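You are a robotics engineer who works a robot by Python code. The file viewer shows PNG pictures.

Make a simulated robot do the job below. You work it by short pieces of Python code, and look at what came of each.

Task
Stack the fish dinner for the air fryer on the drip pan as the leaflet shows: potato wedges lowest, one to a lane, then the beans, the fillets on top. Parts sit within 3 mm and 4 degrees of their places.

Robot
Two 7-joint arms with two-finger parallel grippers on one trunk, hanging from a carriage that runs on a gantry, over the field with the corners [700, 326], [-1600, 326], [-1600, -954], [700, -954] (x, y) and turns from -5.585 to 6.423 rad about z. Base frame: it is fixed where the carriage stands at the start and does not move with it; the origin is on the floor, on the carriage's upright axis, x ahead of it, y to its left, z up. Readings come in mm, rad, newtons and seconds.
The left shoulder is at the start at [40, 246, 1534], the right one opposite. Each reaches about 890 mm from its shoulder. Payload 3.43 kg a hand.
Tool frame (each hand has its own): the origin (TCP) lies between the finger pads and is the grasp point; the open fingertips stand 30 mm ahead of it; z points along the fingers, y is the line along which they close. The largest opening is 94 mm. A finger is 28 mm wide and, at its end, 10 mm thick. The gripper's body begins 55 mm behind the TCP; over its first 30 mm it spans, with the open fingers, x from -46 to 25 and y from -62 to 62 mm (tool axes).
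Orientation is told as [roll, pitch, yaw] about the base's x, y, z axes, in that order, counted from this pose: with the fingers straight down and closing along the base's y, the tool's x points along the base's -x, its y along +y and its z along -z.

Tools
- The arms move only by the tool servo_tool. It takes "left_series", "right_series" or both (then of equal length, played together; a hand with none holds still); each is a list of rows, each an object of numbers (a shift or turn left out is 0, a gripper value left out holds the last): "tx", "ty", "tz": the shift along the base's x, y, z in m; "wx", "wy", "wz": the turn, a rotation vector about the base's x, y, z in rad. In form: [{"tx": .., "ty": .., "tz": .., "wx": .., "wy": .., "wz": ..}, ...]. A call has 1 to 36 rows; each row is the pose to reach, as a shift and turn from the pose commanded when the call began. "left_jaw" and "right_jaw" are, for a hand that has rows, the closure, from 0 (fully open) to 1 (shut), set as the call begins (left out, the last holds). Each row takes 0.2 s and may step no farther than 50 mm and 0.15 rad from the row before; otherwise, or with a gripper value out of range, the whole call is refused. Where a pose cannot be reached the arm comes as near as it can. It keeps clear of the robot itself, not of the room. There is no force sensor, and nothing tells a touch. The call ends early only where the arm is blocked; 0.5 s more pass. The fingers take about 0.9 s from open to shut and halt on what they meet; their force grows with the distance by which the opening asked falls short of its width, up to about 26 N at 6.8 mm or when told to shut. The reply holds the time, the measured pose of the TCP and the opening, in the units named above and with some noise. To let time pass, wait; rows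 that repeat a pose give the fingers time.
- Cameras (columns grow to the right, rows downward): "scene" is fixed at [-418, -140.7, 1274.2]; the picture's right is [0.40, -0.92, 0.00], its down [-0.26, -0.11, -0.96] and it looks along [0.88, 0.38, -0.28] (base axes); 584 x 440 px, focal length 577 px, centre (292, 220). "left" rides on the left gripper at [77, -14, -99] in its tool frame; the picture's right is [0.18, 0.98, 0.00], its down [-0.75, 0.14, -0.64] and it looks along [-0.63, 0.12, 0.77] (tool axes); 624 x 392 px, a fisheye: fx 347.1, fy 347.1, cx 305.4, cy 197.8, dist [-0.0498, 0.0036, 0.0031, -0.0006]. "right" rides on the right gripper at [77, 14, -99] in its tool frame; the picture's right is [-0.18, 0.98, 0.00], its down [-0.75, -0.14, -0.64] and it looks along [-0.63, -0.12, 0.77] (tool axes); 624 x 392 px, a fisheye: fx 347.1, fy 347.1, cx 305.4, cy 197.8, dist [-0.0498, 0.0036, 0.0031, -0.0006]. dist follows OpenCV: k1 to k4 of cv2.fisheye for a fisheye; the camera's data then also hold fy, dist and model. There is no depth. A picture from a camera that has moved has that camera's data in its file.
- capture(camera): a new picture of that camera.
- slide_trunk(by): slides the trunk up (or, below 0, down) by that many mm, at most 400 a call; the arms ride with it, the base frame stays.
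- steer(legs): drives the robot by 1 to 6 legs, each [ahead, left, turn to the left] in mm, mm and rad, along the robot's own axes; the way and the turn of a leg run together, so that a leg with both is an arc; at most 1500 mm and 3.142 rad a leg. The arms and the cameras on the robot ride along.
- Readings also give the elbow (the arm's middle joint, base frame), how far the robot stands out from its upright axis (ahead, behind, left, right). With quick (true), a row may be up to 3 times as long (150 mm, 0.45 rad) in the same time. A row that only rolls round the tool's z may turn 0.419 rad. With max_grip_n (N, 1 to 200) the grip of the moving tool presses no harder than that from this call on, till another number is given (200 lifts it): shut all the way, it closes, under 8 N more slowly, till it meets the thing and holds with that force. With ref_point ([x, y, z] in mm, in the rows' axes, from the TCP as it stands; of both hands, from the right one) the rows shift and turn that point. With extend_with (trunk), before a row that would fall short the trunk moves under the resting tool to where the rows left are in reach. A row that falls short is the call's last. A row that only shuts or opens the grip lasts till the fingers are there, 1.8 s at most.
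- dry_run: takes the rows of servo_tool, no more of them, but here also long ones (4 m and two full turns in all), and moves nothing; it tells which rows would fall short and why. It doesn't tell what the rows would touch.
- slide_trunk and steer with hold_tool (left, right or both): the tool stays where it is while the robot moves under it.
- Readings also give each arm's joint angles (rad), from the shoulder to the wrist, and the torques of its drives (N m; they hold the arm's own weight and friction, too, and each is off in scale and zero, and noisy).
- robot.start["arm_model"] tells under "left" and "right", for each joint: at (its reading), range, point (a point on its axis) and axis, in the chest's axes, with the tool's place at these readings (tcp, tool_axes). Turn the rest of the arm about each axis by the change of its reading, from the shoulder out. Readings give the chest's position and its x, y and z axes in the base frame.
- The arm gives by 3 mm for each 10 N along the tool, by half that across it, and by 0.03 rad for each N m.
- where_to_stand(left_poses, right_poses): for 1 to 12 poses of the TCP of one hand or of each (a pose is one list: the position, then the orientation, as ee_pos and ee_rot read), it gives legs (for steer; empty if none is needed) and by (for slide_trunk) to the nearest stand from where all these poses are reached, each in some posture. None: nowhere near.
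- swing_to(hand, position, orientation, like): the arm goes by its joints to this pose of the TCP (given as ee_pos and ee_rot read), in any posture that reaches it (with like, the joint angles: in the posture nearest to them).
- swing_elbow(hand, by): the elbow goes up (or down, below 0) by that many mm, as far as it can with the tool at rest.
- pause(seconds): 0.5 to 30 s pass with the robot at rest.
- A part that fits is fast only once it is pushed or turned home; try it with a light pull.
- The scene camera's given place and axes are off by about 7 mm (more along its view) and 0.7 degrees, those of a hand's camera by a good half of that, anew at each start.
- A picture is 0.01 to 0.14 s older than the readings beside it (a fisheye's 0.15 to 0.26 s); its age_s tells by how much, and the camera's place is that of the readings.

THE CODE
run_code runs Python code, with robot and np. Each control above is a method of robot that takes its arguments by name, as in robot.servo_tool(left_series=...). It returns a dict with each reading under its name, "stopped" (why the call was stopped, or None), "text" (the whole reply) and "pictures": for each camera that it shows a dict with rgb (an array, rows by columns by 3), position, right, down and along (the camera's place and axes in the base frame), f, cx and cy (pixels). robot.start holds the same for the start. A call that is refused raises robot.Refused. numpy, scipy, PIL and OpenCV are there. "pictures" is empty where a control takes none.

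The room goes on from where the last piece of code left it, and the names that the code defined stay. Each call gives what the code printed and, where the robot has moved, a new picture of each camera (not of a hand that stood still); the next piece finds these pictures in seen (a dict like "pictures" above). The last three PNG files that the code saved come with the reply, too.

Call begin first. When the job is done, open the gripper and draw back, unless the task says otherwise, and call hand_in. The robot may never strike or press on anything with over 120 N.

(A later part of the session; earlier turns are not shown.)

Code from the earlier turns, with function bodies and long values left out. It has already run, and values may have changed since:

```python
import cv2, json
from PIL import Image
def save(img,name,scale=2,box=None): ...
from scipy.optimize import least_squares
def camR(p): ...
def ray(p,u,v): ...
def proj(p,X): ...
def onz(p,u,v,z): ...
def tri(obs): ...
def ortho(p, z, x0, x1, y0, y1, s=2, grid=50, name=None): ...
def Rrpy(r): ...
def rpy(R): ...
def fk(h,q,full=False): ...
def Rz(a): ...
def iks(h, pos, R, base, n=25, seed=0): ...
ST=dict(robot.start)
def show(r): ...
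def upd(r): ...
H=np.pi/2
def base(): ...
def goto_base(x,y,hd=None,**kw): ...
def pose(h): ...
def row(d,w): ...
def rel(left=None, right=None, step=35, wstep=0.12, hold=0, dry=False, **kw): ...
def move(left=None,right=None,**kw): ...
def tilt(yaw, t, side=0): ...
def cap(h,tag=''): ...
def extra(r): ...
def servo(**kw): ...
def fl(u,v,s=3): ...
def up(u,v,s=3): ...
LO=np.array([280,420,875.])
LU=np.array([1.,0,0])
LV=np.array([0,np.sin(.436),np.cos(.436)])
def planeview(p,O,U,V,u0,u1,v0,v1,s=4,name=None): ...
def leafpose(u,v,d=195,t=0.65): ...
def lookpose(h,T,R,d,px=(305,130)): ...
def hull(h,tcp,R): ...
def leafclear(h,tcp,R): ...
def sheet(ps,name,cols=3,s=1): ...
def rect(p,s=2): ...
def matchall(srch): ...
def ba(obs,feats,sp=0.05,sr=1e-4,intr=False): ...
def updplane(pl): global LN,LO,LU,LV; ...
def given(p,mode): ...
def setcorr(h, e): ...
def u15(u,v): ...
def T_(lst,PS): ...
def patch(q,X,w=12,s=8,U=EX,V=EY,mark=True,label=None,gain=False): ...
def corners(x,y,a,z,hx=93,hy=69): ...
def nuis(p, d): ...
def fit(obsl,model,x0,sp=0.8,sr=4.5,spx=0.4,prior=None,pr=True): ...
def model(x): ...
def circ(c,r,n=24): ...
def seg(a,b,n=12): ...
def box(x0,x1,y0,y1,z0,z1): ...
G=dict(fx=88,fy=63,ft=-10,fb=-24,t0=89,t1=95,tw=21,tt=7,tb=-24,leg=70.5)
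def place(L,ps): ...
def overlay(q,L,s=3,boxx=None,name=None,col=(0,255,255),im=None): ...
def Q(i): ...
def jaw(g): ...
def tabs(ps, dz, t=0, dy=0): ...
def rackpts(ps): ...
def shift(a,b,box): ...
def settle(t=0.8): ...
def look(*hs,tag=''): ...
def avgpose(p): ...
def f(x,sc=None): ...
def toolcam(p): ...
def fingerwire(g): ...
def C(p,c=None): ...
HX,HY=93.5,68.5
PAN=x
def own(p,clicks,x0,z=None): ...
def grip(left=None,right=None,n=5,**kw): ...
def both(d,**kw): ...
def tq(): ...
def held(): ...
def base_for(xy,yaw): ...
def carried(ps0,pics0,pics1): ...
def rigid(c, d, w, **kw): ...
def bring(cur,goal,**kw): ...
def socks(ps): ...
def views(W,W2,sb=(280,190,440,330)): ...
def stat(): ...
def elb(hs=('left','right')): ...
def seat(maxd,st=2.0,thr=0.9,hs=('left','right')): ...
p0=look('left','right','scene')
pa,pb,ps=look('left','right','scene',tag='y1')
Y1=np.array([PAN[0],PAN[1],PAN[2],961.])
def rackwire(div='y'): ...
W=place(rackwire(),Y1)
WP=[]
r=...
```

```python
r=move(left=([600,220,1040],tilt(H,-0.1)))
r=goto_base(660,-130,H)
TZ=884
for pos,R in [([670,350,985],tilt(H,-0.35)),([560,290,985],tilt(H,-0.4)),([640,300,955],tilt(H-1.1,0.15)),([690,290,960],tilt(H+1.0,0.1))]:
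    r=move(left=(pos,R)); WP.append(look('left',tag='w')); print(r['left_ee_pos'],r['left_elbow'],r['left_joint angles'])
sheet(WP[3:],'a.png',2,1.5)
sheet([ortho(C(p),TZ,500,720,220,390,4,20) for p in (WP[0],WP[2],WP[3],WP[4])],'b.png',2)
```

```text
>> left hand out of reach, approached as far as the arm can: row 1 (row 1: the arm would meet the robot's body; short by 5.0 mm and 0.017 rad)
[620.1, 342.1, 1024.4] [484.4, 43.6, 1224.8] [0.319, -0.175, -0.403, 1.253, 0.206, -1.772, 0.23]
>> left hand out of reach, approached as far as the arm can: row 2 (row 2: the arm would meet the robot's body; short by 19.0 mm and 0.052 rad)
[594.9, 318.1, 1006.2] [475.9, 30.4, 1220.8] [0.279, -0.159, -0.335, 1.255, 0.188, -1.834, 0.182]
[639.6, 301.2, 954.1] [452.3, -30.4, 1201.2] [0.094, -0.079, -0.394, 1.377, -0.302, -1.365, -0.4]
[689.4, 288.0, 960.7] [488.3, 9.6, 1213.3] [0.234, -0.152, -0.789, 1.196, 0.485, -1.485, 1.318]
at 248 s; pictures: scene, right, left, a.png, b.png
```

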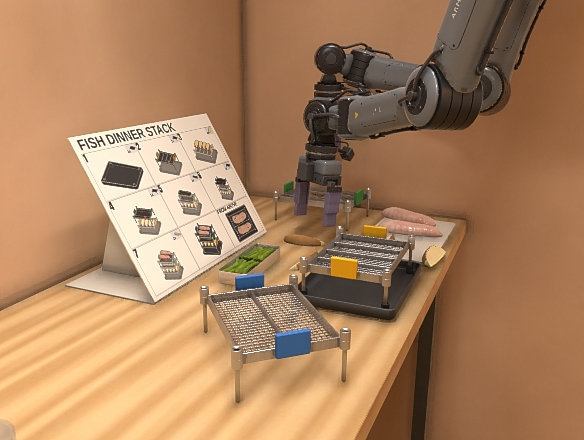

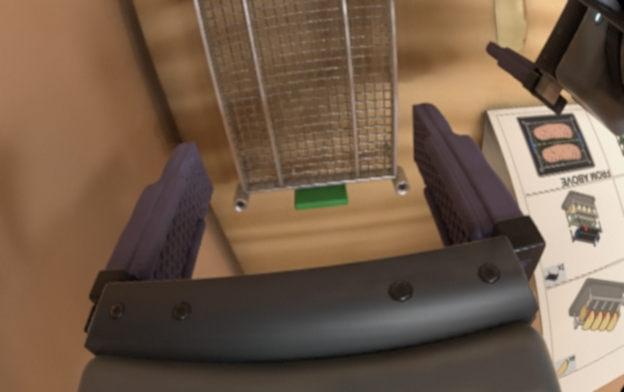

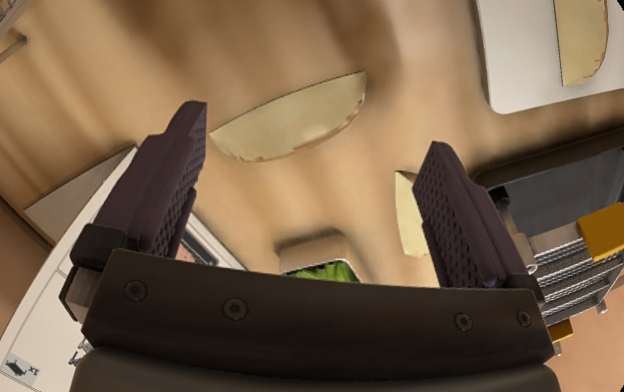

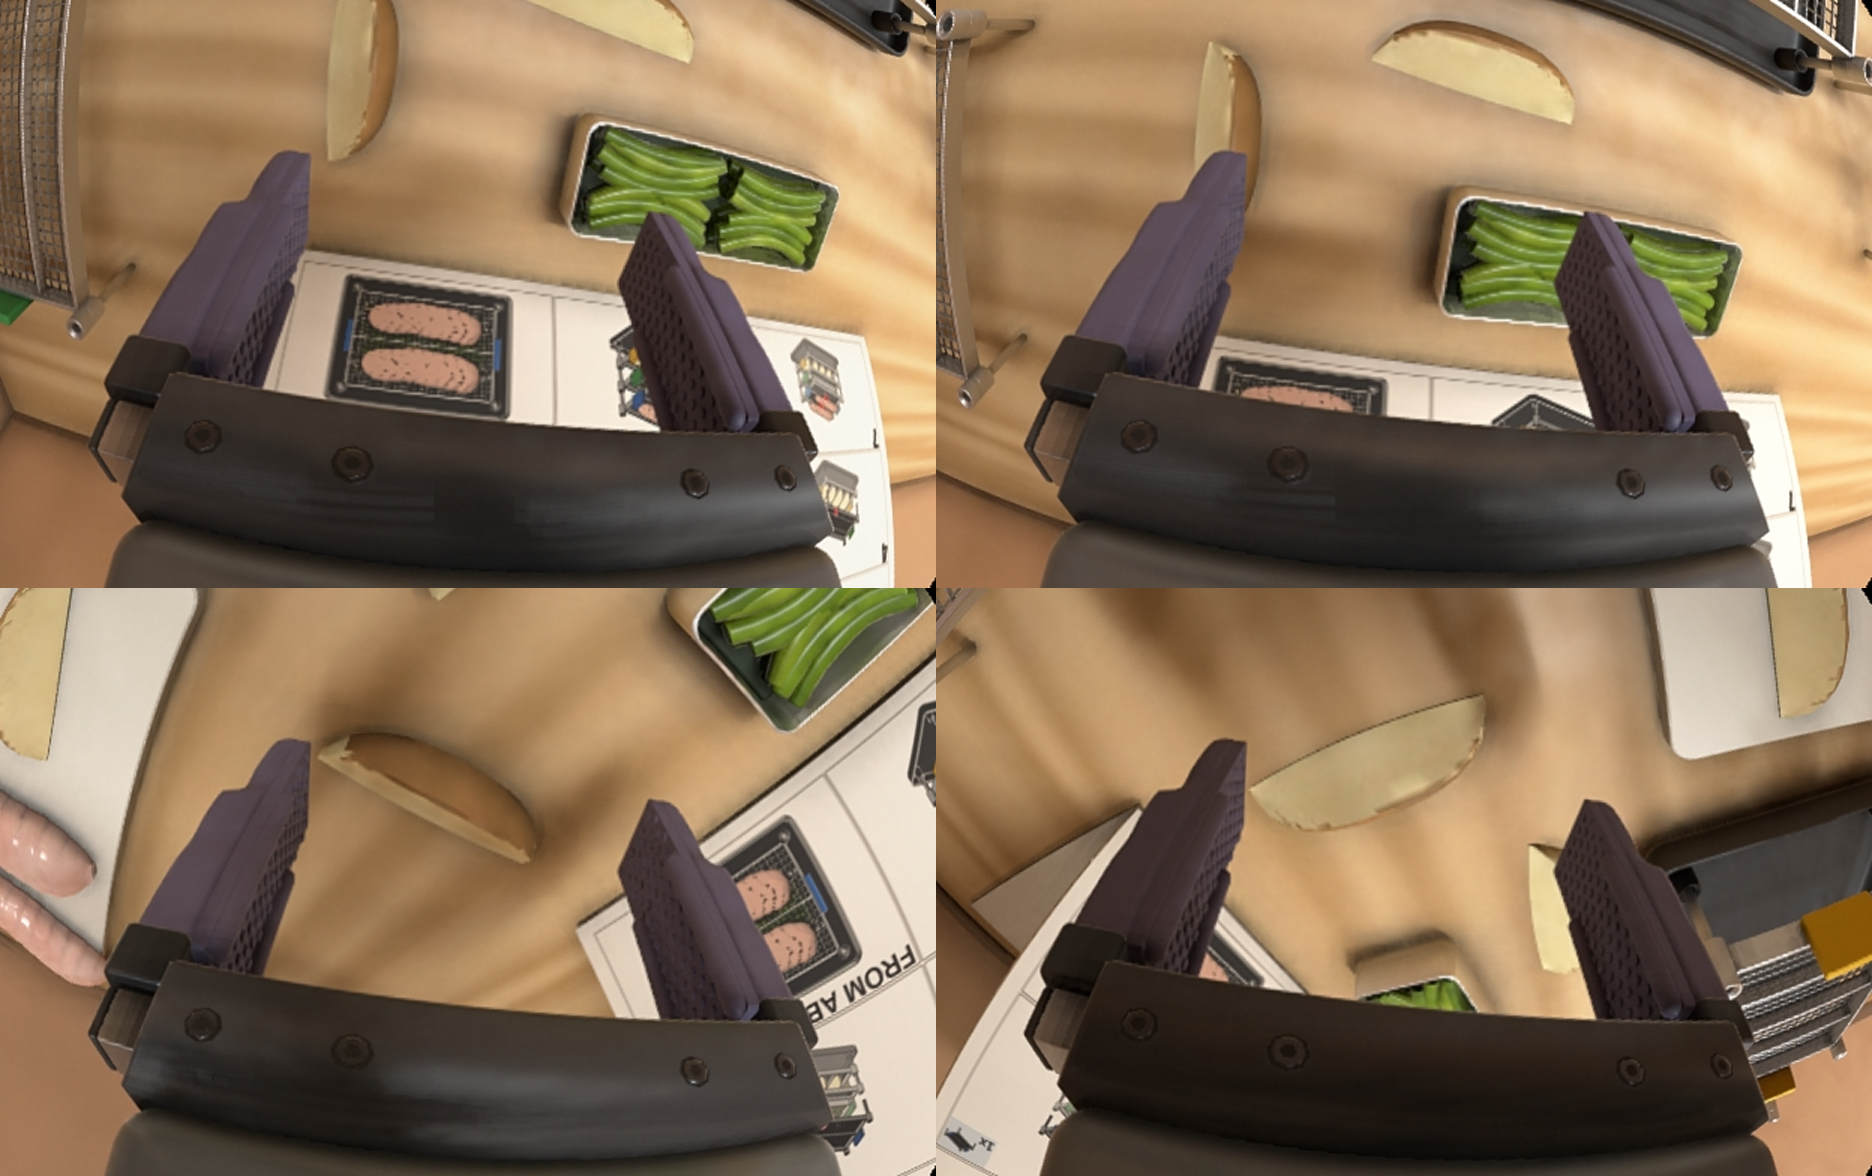

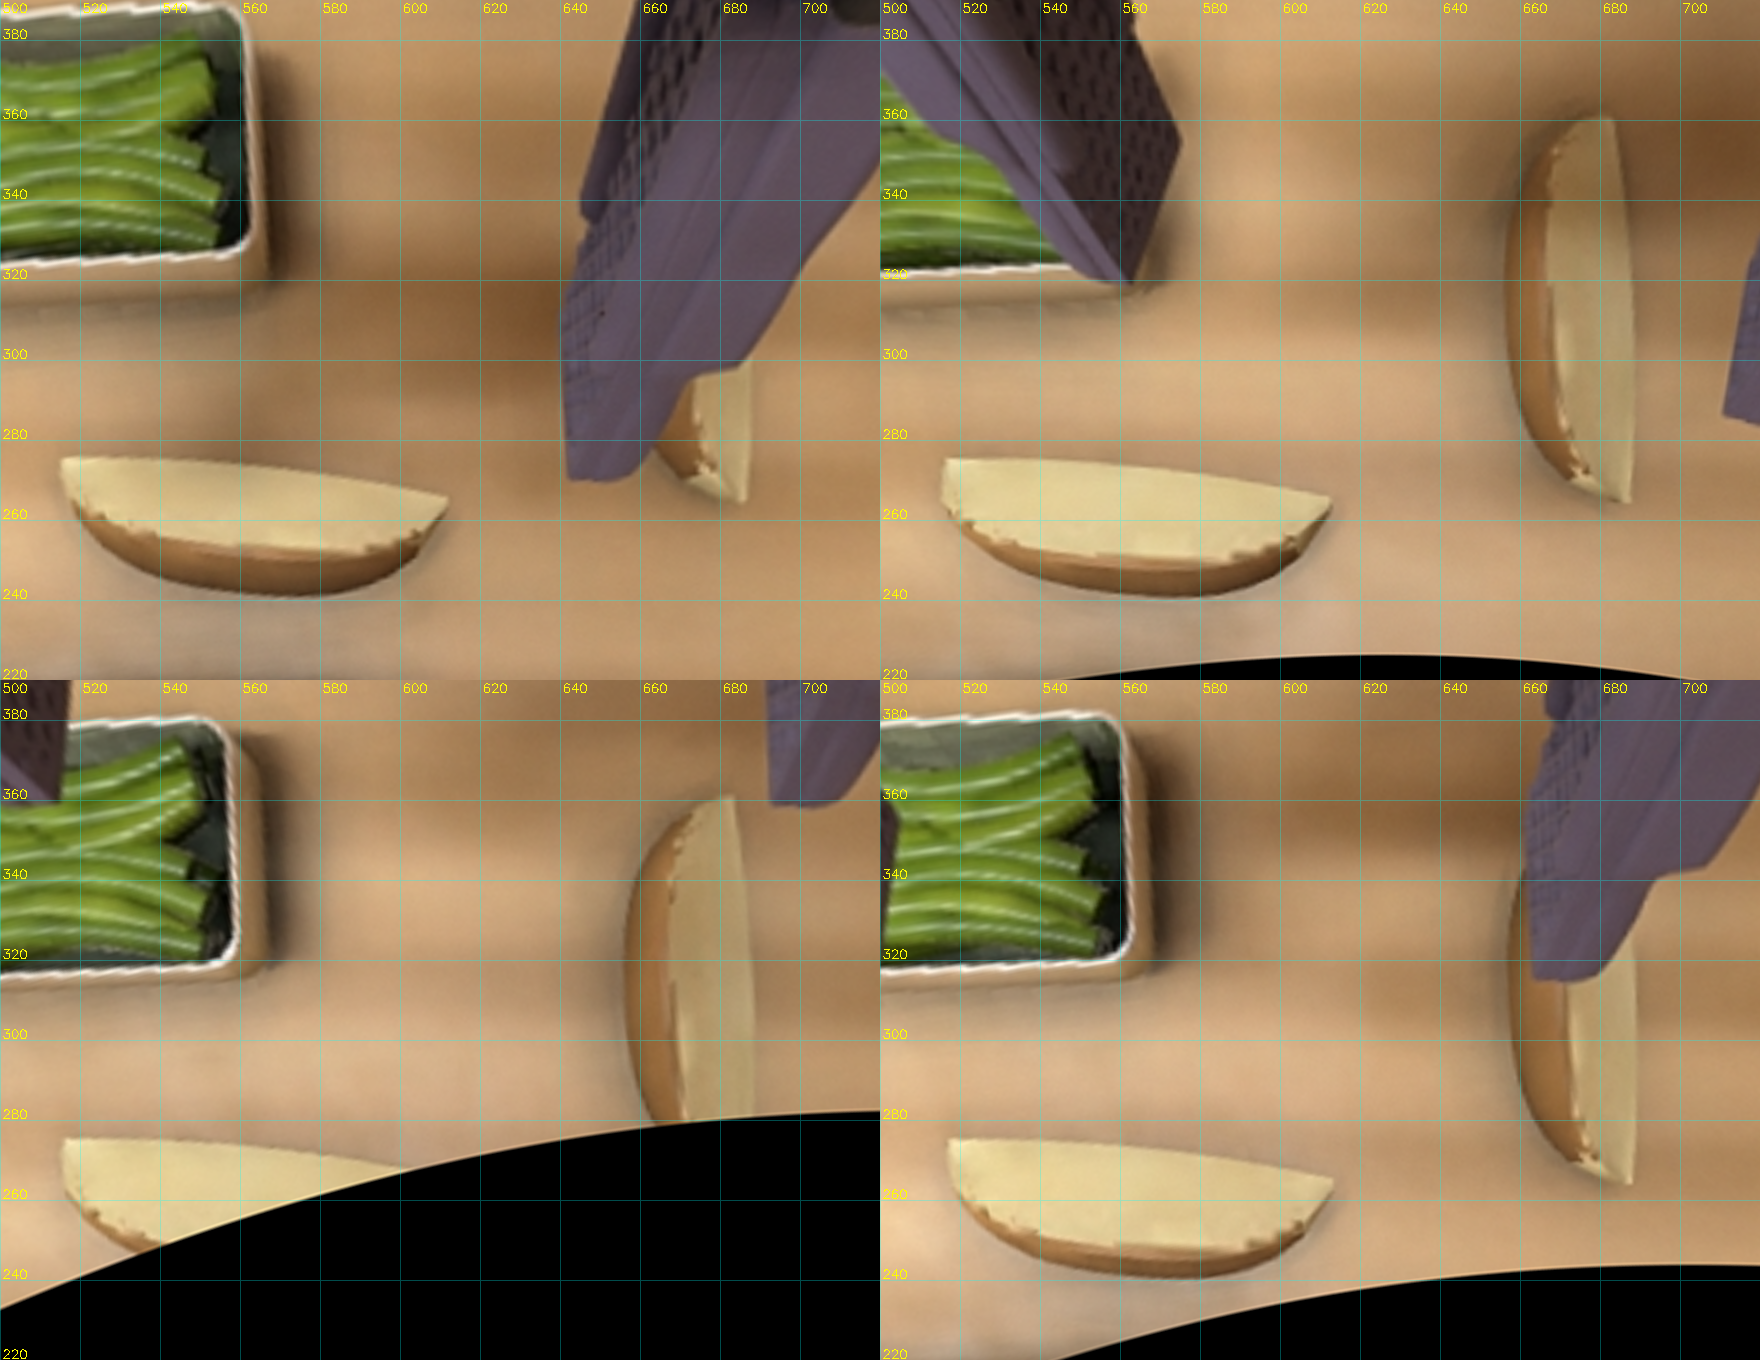

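```python
WG=dict(L=48.5,r=30.5,al=np.radians(55),c=2.0,rend=8.5,pw=2.0,pw2=2.0)
def wprof(s,g):
    t=np.abs(s)/g['L']; r=g['rend']+(g['r']-g['rend'])*(1-t**g['pw'])**(1/g['pw2']) if False else g['r']*(1-(1-(g['rend']/g['r'])**g['pw2'])*t**g['pw'])**(1/g['pw2'])
    return r,g['c']*t**2
def wpts(s,ph,g):
    # wedge frame: y along the length, +x toward the thin edge, origin mid of the footprint
    r,e=wprof(s,g); return np.stack([g['r']/2-e-(r-e)*np.cos(ph),s,(r-e)*np.sin(ph)+0*s],-1)
def wedgewire(g=None,ribs=True):
    g=g or WG; s=np.linspace(-g['L'],g['L'],41); r,e=wprof(s,g)
    edge=np.stack([g['r']/2-e,s,0*s],-1); L=[edge,wpts(s,0,g),wpts(s,g['al'],g)]
    for k in ((0,10,20,30,40) if ribs else (0,40)):
        ph=np.linspace(0,g['al'],10); L.append(np.vstack([edge[k],wpts(np.full(10,s[k]),ph,g),edge[k]]))
    return L
def around(q,X,w=110,h=110):
    u,v=proj(q,X); return (int(np.clip(u-w,0,624-2*w)),int(np.clip(v-h,0,392-2*h)),int(np.clip(u-w,0,624-2*w))+2*w,int(np.clip(v-h,0,392-2*h))+2*h)
WB=np.array([672.5,312.3,0.04,TZ]); WA=np.array([562,257,H-0.10,TZ])
def wshow(lst,name,s=3.3,w=95,h=80,cols=3):
    sheet([overlay(C(p),place(wedgewire(),ps),s,around(C(p),[ps[0],ps[1],ps[3]+8],w,h)) for p,ps in lst],name,cols)
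wshow([(WP[1],WB),(WP[2],WB),(WP[5],WB),(WP[6],WB),(WP[0],WA),(WP[4],WA),(WP[6],WA),(WP[2],WA),(WP[4],WB)],'a.png')
```

```text
at 248 s; pictures: a.png
```

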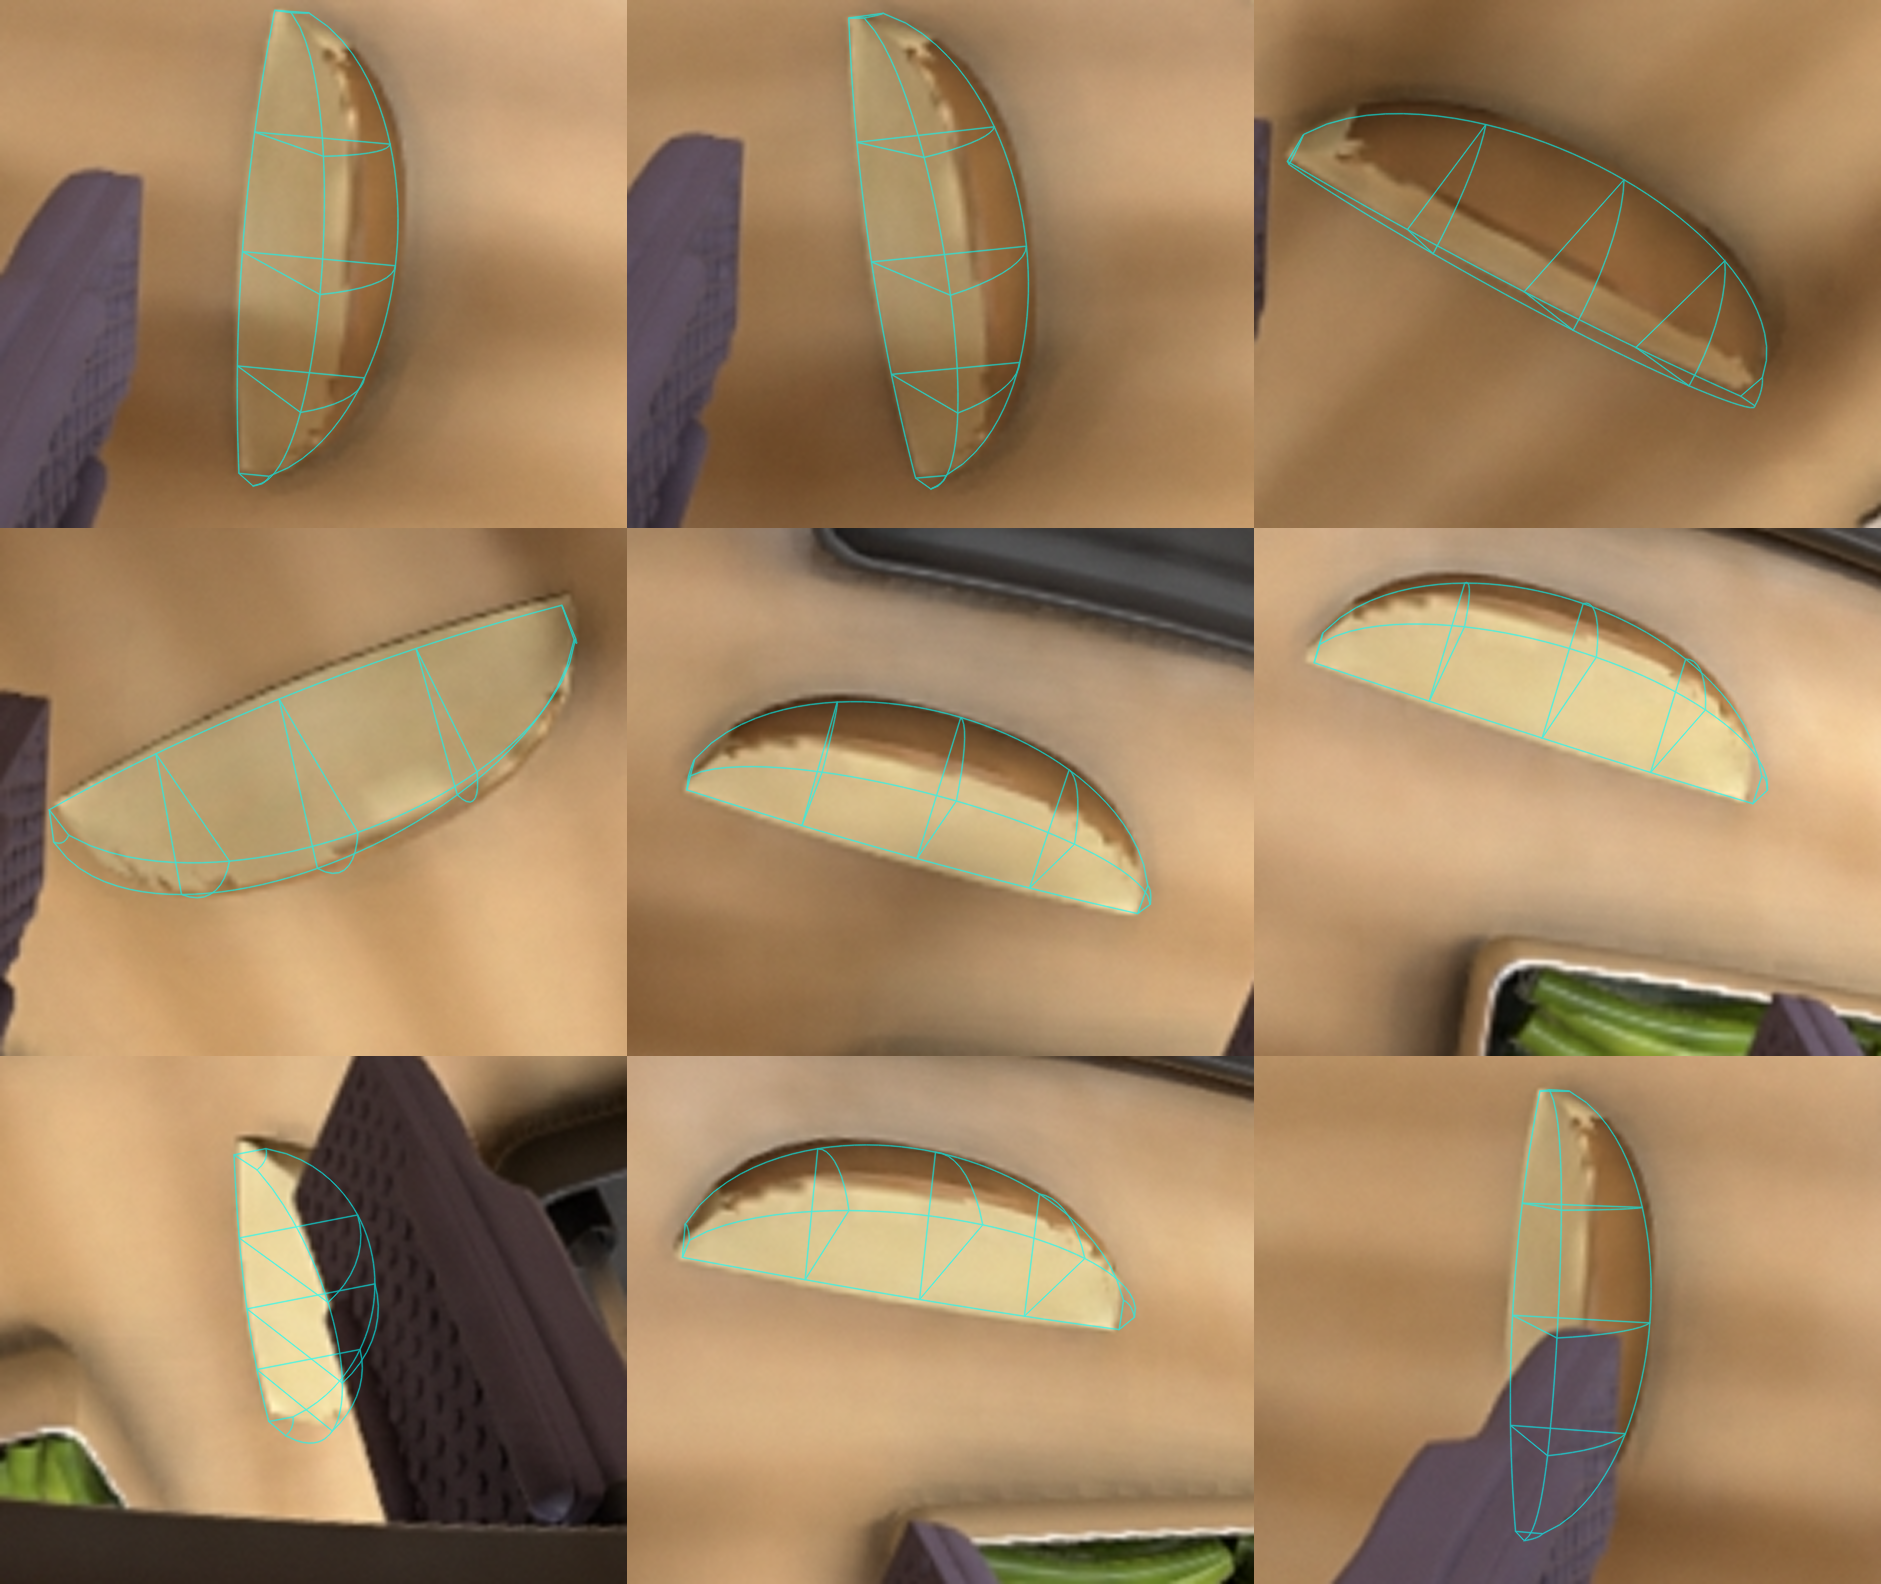

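```python
Bn=T_([(1,1308,78),(2,359,686),(4,1210,42),(5,319,758),(6,1484,695)],WP); Bf=T_([(1,1292,289),(2,392,894),(3,329,160),(5,528,862),(6,1250,792)],WP)
Ae=T_([(0,378,152),(1,1483,104),(2,543,680),(4,1372,61),(6,1530,844)],WP); Aw=T_([(0,583,208),(1,1664,176),(2,742,712),(4,1571,124)],WP)
print(Bn,Bf,Ae,Aw,np.linalg.norm(Bn[0]-Bf[0]),np.linalg.norm(Ae[0]-Aw[0]),sep='\n')
def wfrom(a,b,z,g=WG):
    # a: tip at wedge -y, b: tip at wedge +y
    d=(b-a)[:2]; yaw=np.arctan2(d[1],d[0])-H; c=(a+b)[:2]/2-(Rz(yaw)@[g['r']/2-g['c'],0,0])[:2]
    return np.array([c[0],c[1],yaw,z])
TZ=float(np.mean([Bn[0][2],Bf[0][2],Ae[0][2],Aw[0][2]]))
WG.update(al=np.radians(44),r=32,c=2.3,rend=3,L=48.7,pw=2.3,pw2=1.8)
WB=wfrom(Bn[0],Bf[0],TZ); WA=wfrom(Ae[0],Aw[0],TZ); print(WA,WB)
wshow([(WP[1],WB),(WP[2],WB),(WP[5],WB),(WP[6],WB),(WP[0],WA),(WP[4],WA),(WP[6],WA),(WP[2],WA),(WP[4],WB)],'a.png')
```

```text
(array([687.637, 264.008, 882.638]), np.float64(3.0))
(array([682.459, 361.743, 882.256]), np.float64(1.5))
(array([612.279, 264.835, 881.349]), np.float64(2.6))
(array([515.839, 274.962, 884.033]), np.float64(1.6))
97.87204134126175
97.00751592362333
[562.629 256.274   1.466 882.569] [671.367 312.151   0.053 882.569]
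at 248 s; pictures: a.png
```

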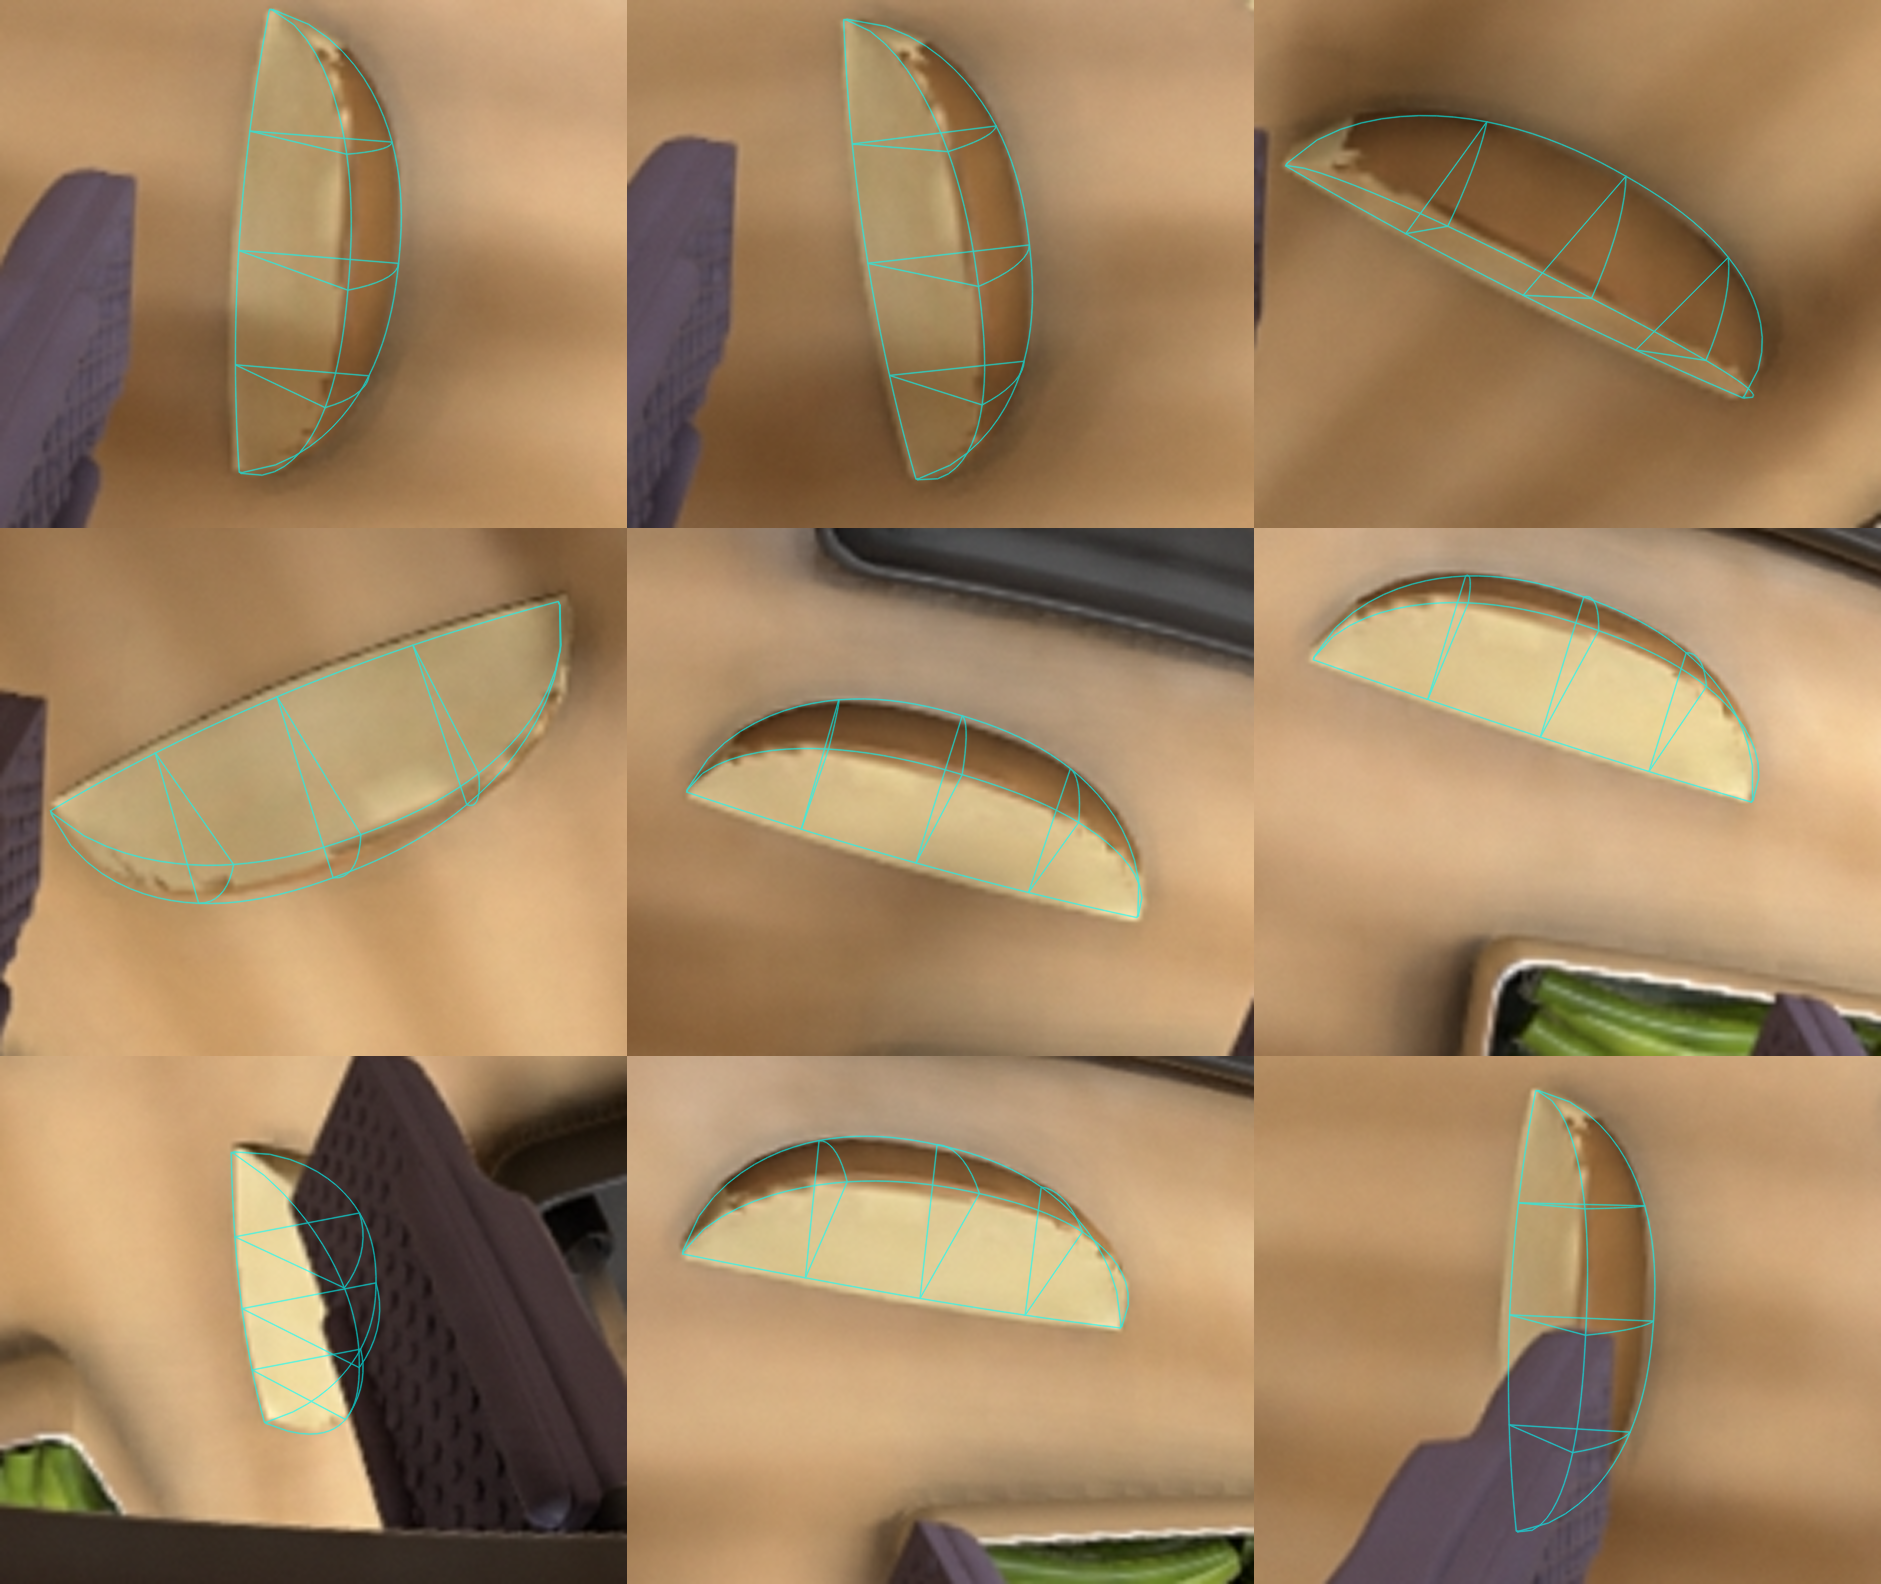

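```python
r=move(left=([640,280,1020],tilt(H,0.3)))
r=goto_base(620,-200,H)
PANEL={}
for name,(u,v) in dict(p3=(345,228),p9=(345,52),p8=(212,52),p5=(212,138),p4=(78,138),p7=(78,52)).items():
    PANEL[name]=[]
    for du,dv in((0,0),(5.3,2.1),(-4.2,3.4)):
        R=tilt(H+0.12,0.56); tcp,R=lookpose('left',LO+LU*(u+du)+LV*(v+dv),R,196,(305,125)); c=leafclear('left',tcp,R)
        if c[0]<24 or c[1]<935: print('skip',name,c); continue
        r=move(left=(tcp,R)); PANEL[name].append(look('left',tag='leaf3'))
    print(name,np.round(c),r['left_ee_pos'])
def stack(ps,u,v,s=10,wu=48,wv=46):
    ims=[planeview(C(p),LO,LU,LV,u-wu,u+wu,v-wv,v+wv,s).astype(np.float32) for p in ps]
    g=[cv2.GaussianBlur(cv2.cvtColor(i,cv2.COLOR_RGB2GRAY),(0,0),3) for i in ims]; out=[ims[0]]
    for k in range(1,len(ims)):
        Wm=np.eye(2,3,dtype=np.float32); d=cv2.phaseCorrelate(g[0],g[k])[0]; Wm[:,2]=d
        _,Wm=cv2.findTransformECC(g[0],g[k],Wm,cv2.MOTION_AFFINE,(3,60,1e-6))
        out.append(cv2.warpAffine(ims[k],Wm,ims[0].shape[1::-1],flags=cv2.INTER_CUBIC+cv2.WARP_INVERSE_MAP,borderMode=cv2.BORDER_REPLICATE))
    m=np.mean(out,0); m=m+0.8*(m-cv2.GaussianBlur(m,(0,0),5))
    return np.clip(m,0,255).astype(np.uint8)
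PU=dict(p3=(345,218),p9=(345,48),p8=(212,50),p5=(212,134),p4=(78,134),p7=(78,50))
PI={k:stack(v,*PU[k]) for k,v in PANEL.items() if v}
sheet([PI[k] for k in('p3','p4') if k in PI],'a.png',2); sheet([PI[k] for k in('p5','p8') if k in PI],'b.png',2); sheet([PI[k] for k in('p7','p9') if k in PI],'c.png',2)
```

```text
p3 [  32. 1104.] [630.0, 475.9, 1139.3]
p9 [ 32. 952.] [628.3, 386.4, 986.3]
p8 [ 32. 952.] [497.0, 386.8, 984.9]
p5 [  32. 1026.] [497.9, 431.3, 1059.4]
p4 [  32. 1026.] [361.8, 429.2, 1058.8]
p7 [ 32. 952.] [364.7, 384.9, 984.5]
at 282 s; pictures: scene, right, left, a.png, b.png, c.png
```

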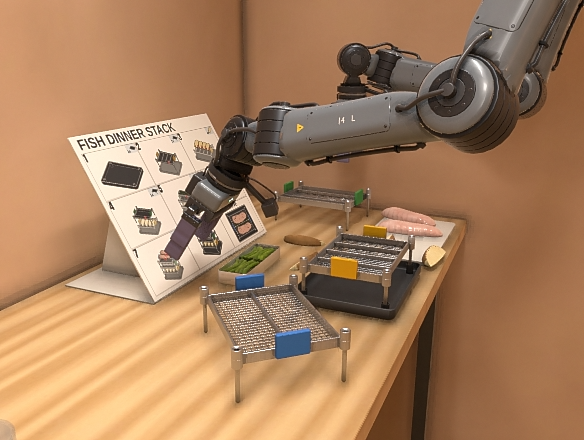

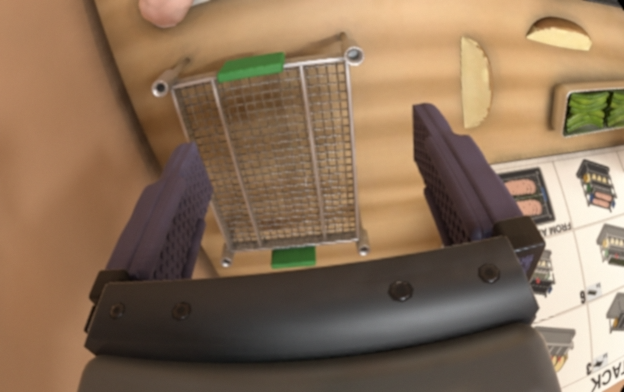

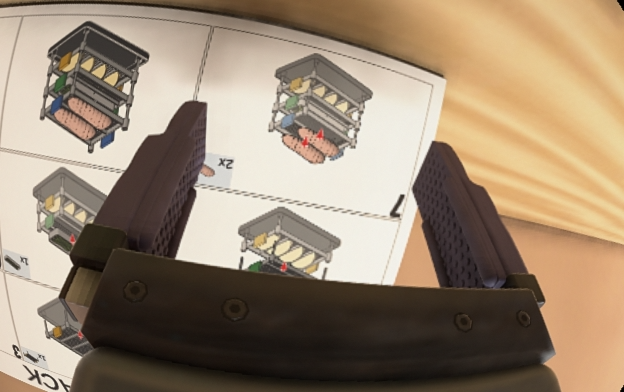

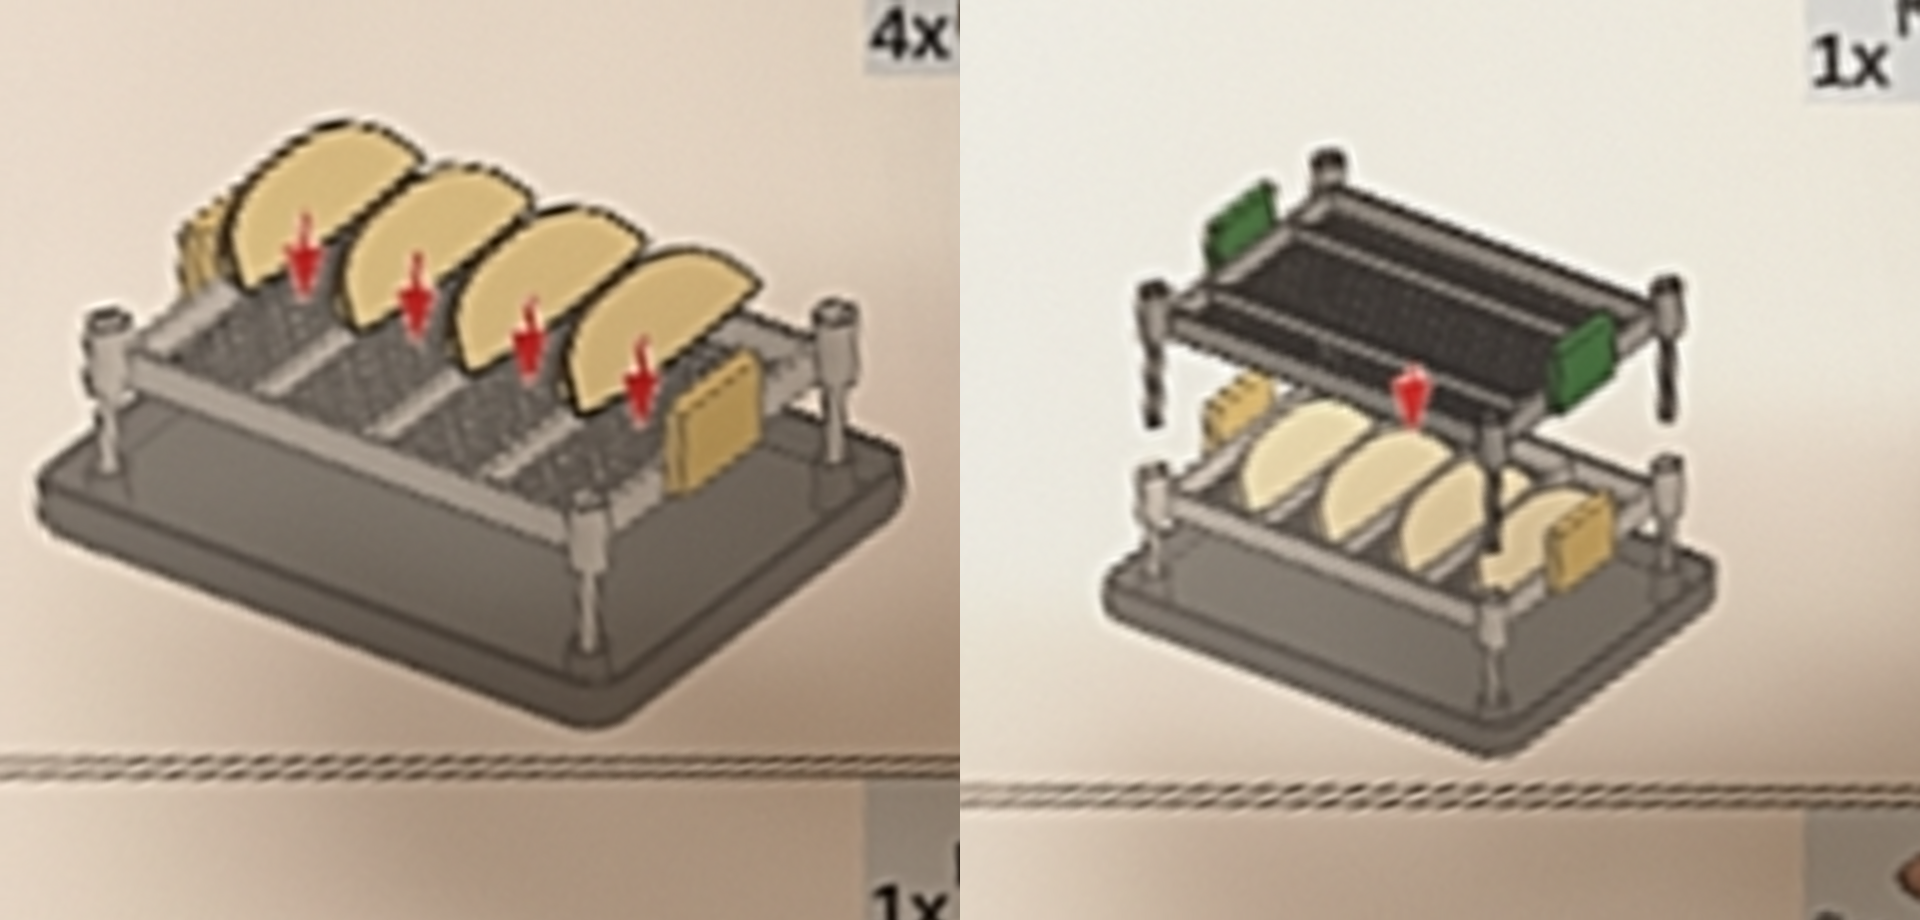

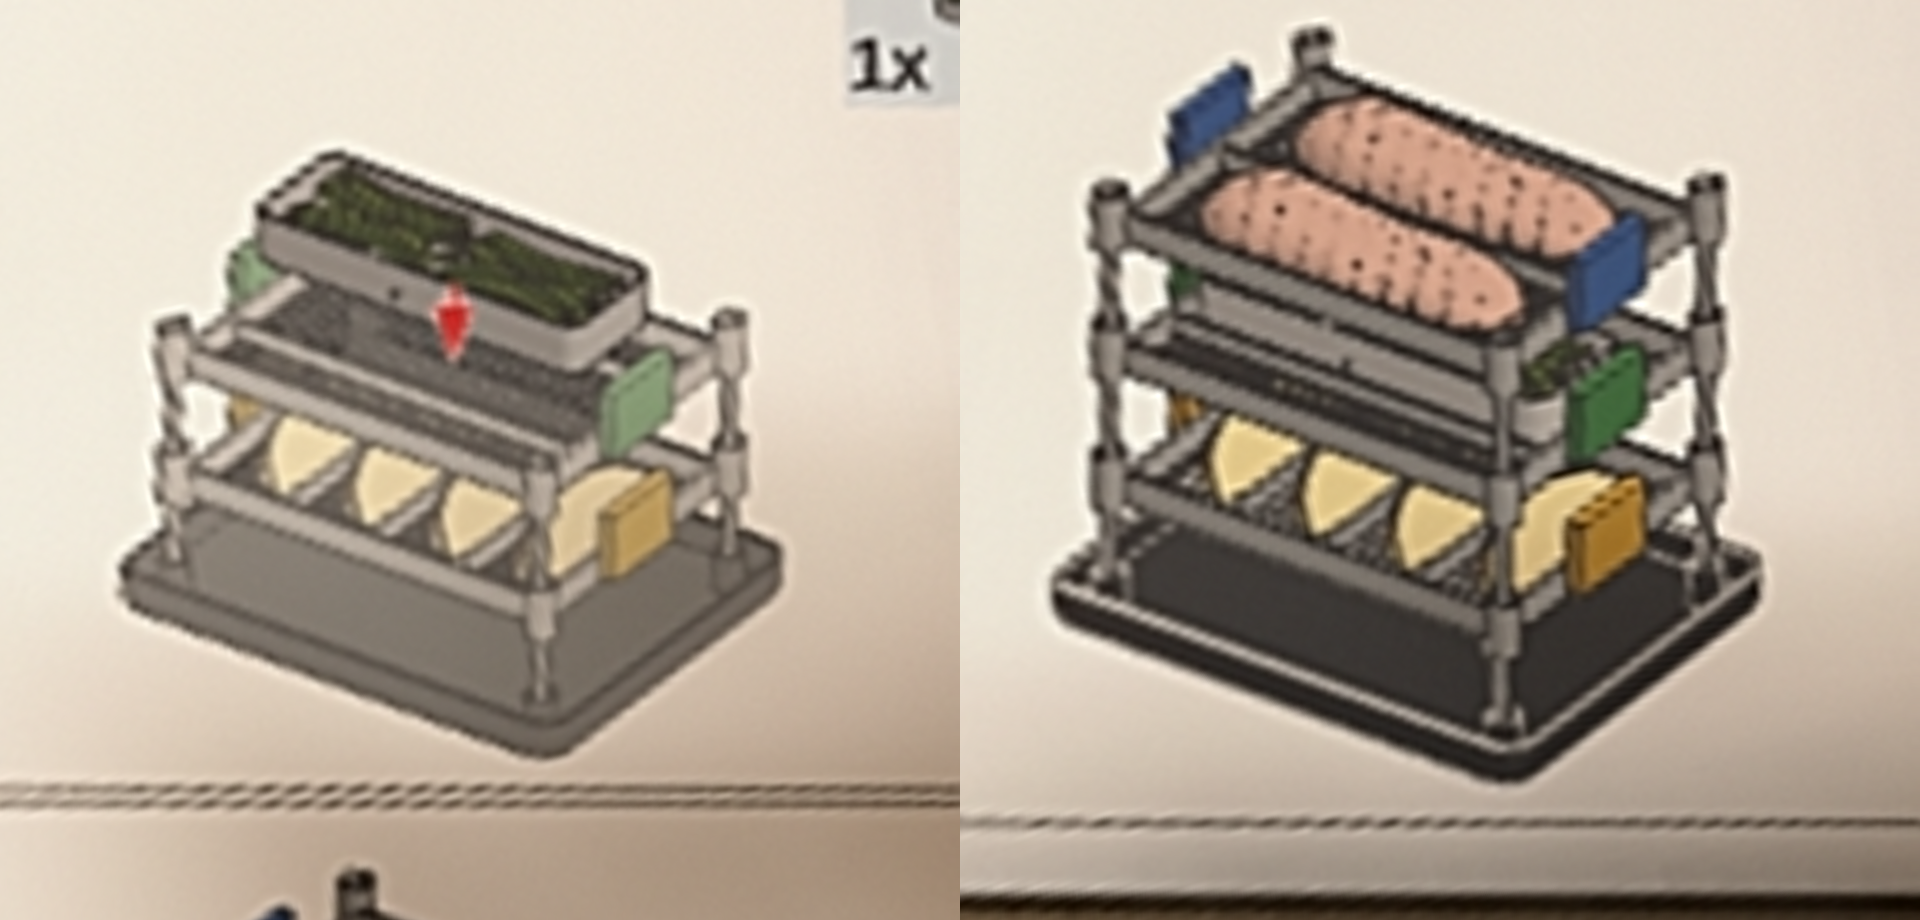

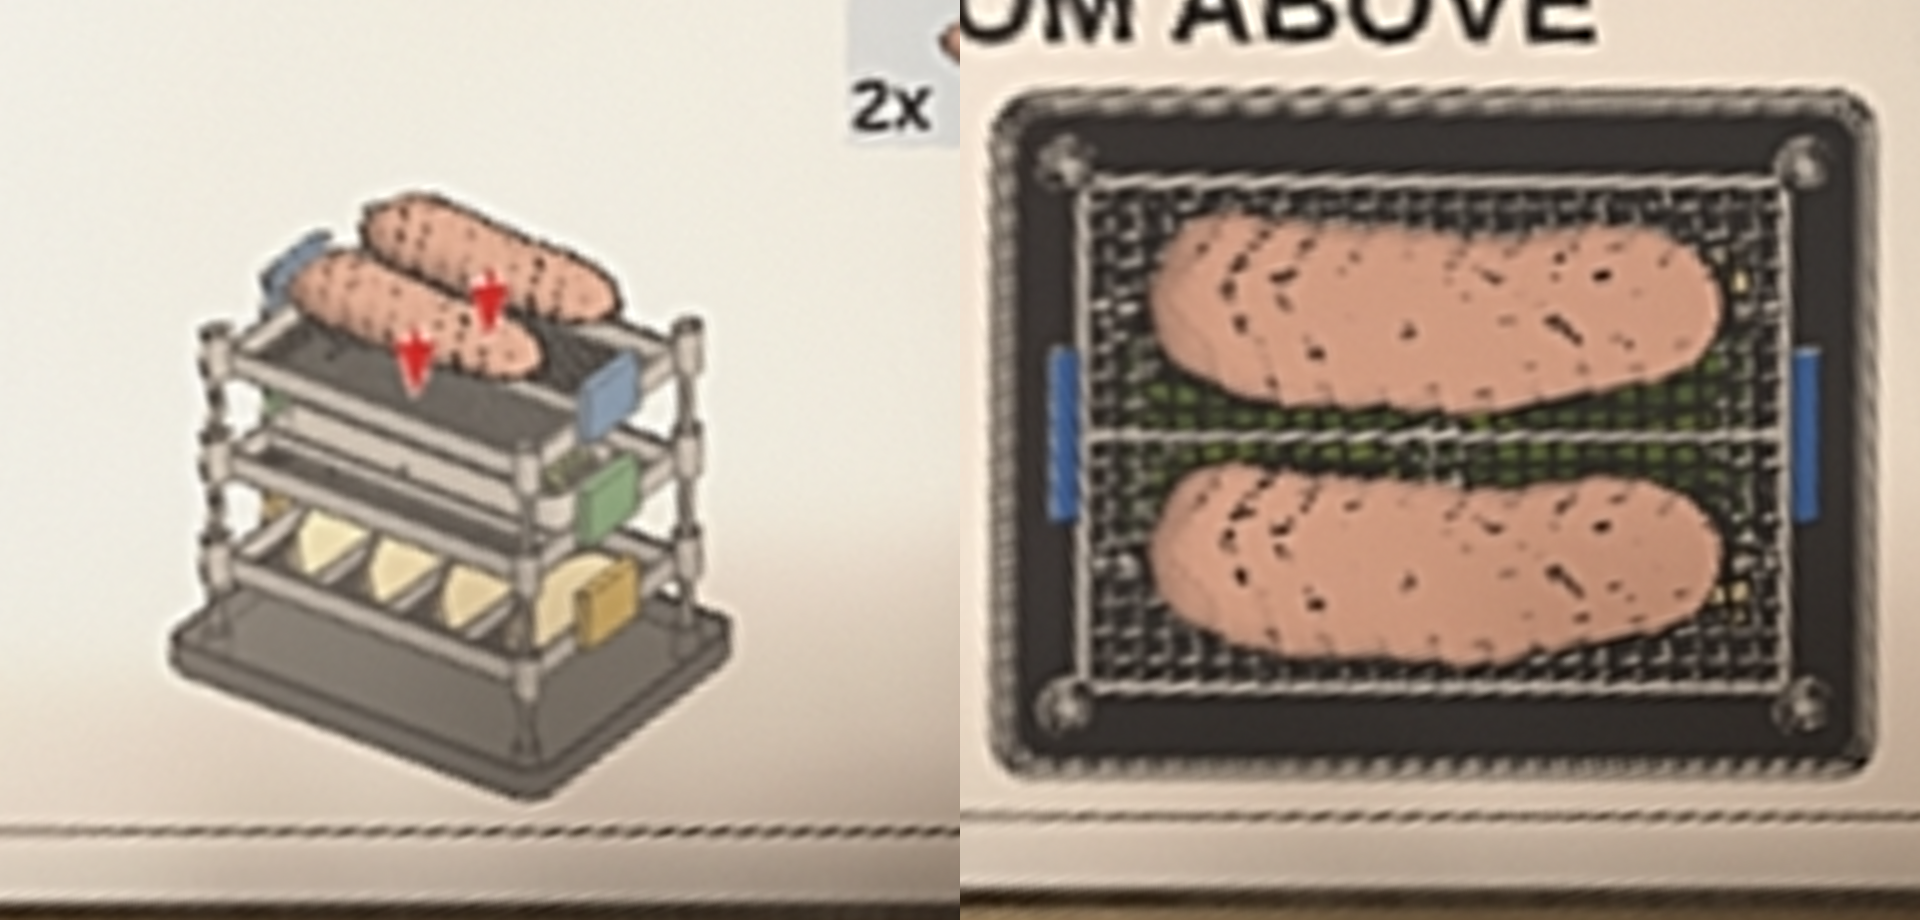

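```python
r=move(left=([420,300,1060],tilt(H,0.1)))
def ocam(pts):
    # pts: (X, uv)
    def pr(x,X):
        s,az,el,u0,v0=x; X=np.asarray(X,float)
        return np.stack([u0+s*(X[...,0]*np.cos(az)+X[...,1]*np.sin(az)),v0+s*((X[...,0]*np.sin(az)-X[...,1]*np.cos(az))*np.sin(el)-X[...,2]*np.cos(el))],-1)
    s=least_squares(lambda x:np.r_[np.ravel([pr(x,X)-uv for X,uv in pts]),(x[1]-np.radians(35))*500,(x[2]-np.radians(32.7))*500],[3,.6,.57,470,320]); print(s.x,np.degrees(s.x[1:3]),s.fun.round(1))
    return lambda X:pr(s.x,X)
def oover(im,pr,L,sc=2,col=(0,255,255),box=None):
    b=box or (0,0,im.shape[1],im.shape[0]); im=cv2.resize(im[b[1]:b[3],b[0]:b[2]],None,fx=sc,fy=sc,interpolation=cv2.INTER_CUBIC)
    for Ls,c in L:
        for l in Ls: cv2.polylines(im,[np.round((pr(l)-b[:2])*sc*16).astype(np.int32)],False,c,1,cv2.LINE_AA,4)
    return im
o3=ocam([([-HX,-HY,0],(108,322)),([HX,-HY,0],(589,504)),([HX,HY,0],(836,311))])
o4=ocam([([-HX,-HY,0],(1154-960,470)),([HX,-HY,0],(1492-960,598)),([HX,HY,0],(1667-960,463))])
LANE=[-65.6,-21.9,21.9,65.6]
def wl(z,dx=0,dy=0,a=0): return sum([place(wedgewire(ribs=False),[x+dx,dy,a,z]) for x in LANE],[])
a=oover(PI['p3'],o3,[(rackwire(),(0,255,255)),(wl(8),(255,0,255))],2.2,box=(60,90,900,560))
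b=oover(PI['p4'],o4,[(rackwire(),(0,255,255)),(wl(-22.5),(255,0,255))],3.2,box=(160,350,740,660))
Image.fromarray(a).save('a.png'); Image.fromarray(b).save('b.png')
```

```text
[  3.142   0.61    0.572 471.813 316.84 ] [34.942 32.749] [-0.3 -0.7  0.4 -0.7 -0.1  1.4 -0.5  0.4]
[  2.213   0.611   0.571 450.159 466.588] [35.005 32.709] [-0.3 -0.5  0.7 -0.2 -0.4  0.6  0.   0.1]
at 283 s; pictures: scene, left, a.png, b.png
```

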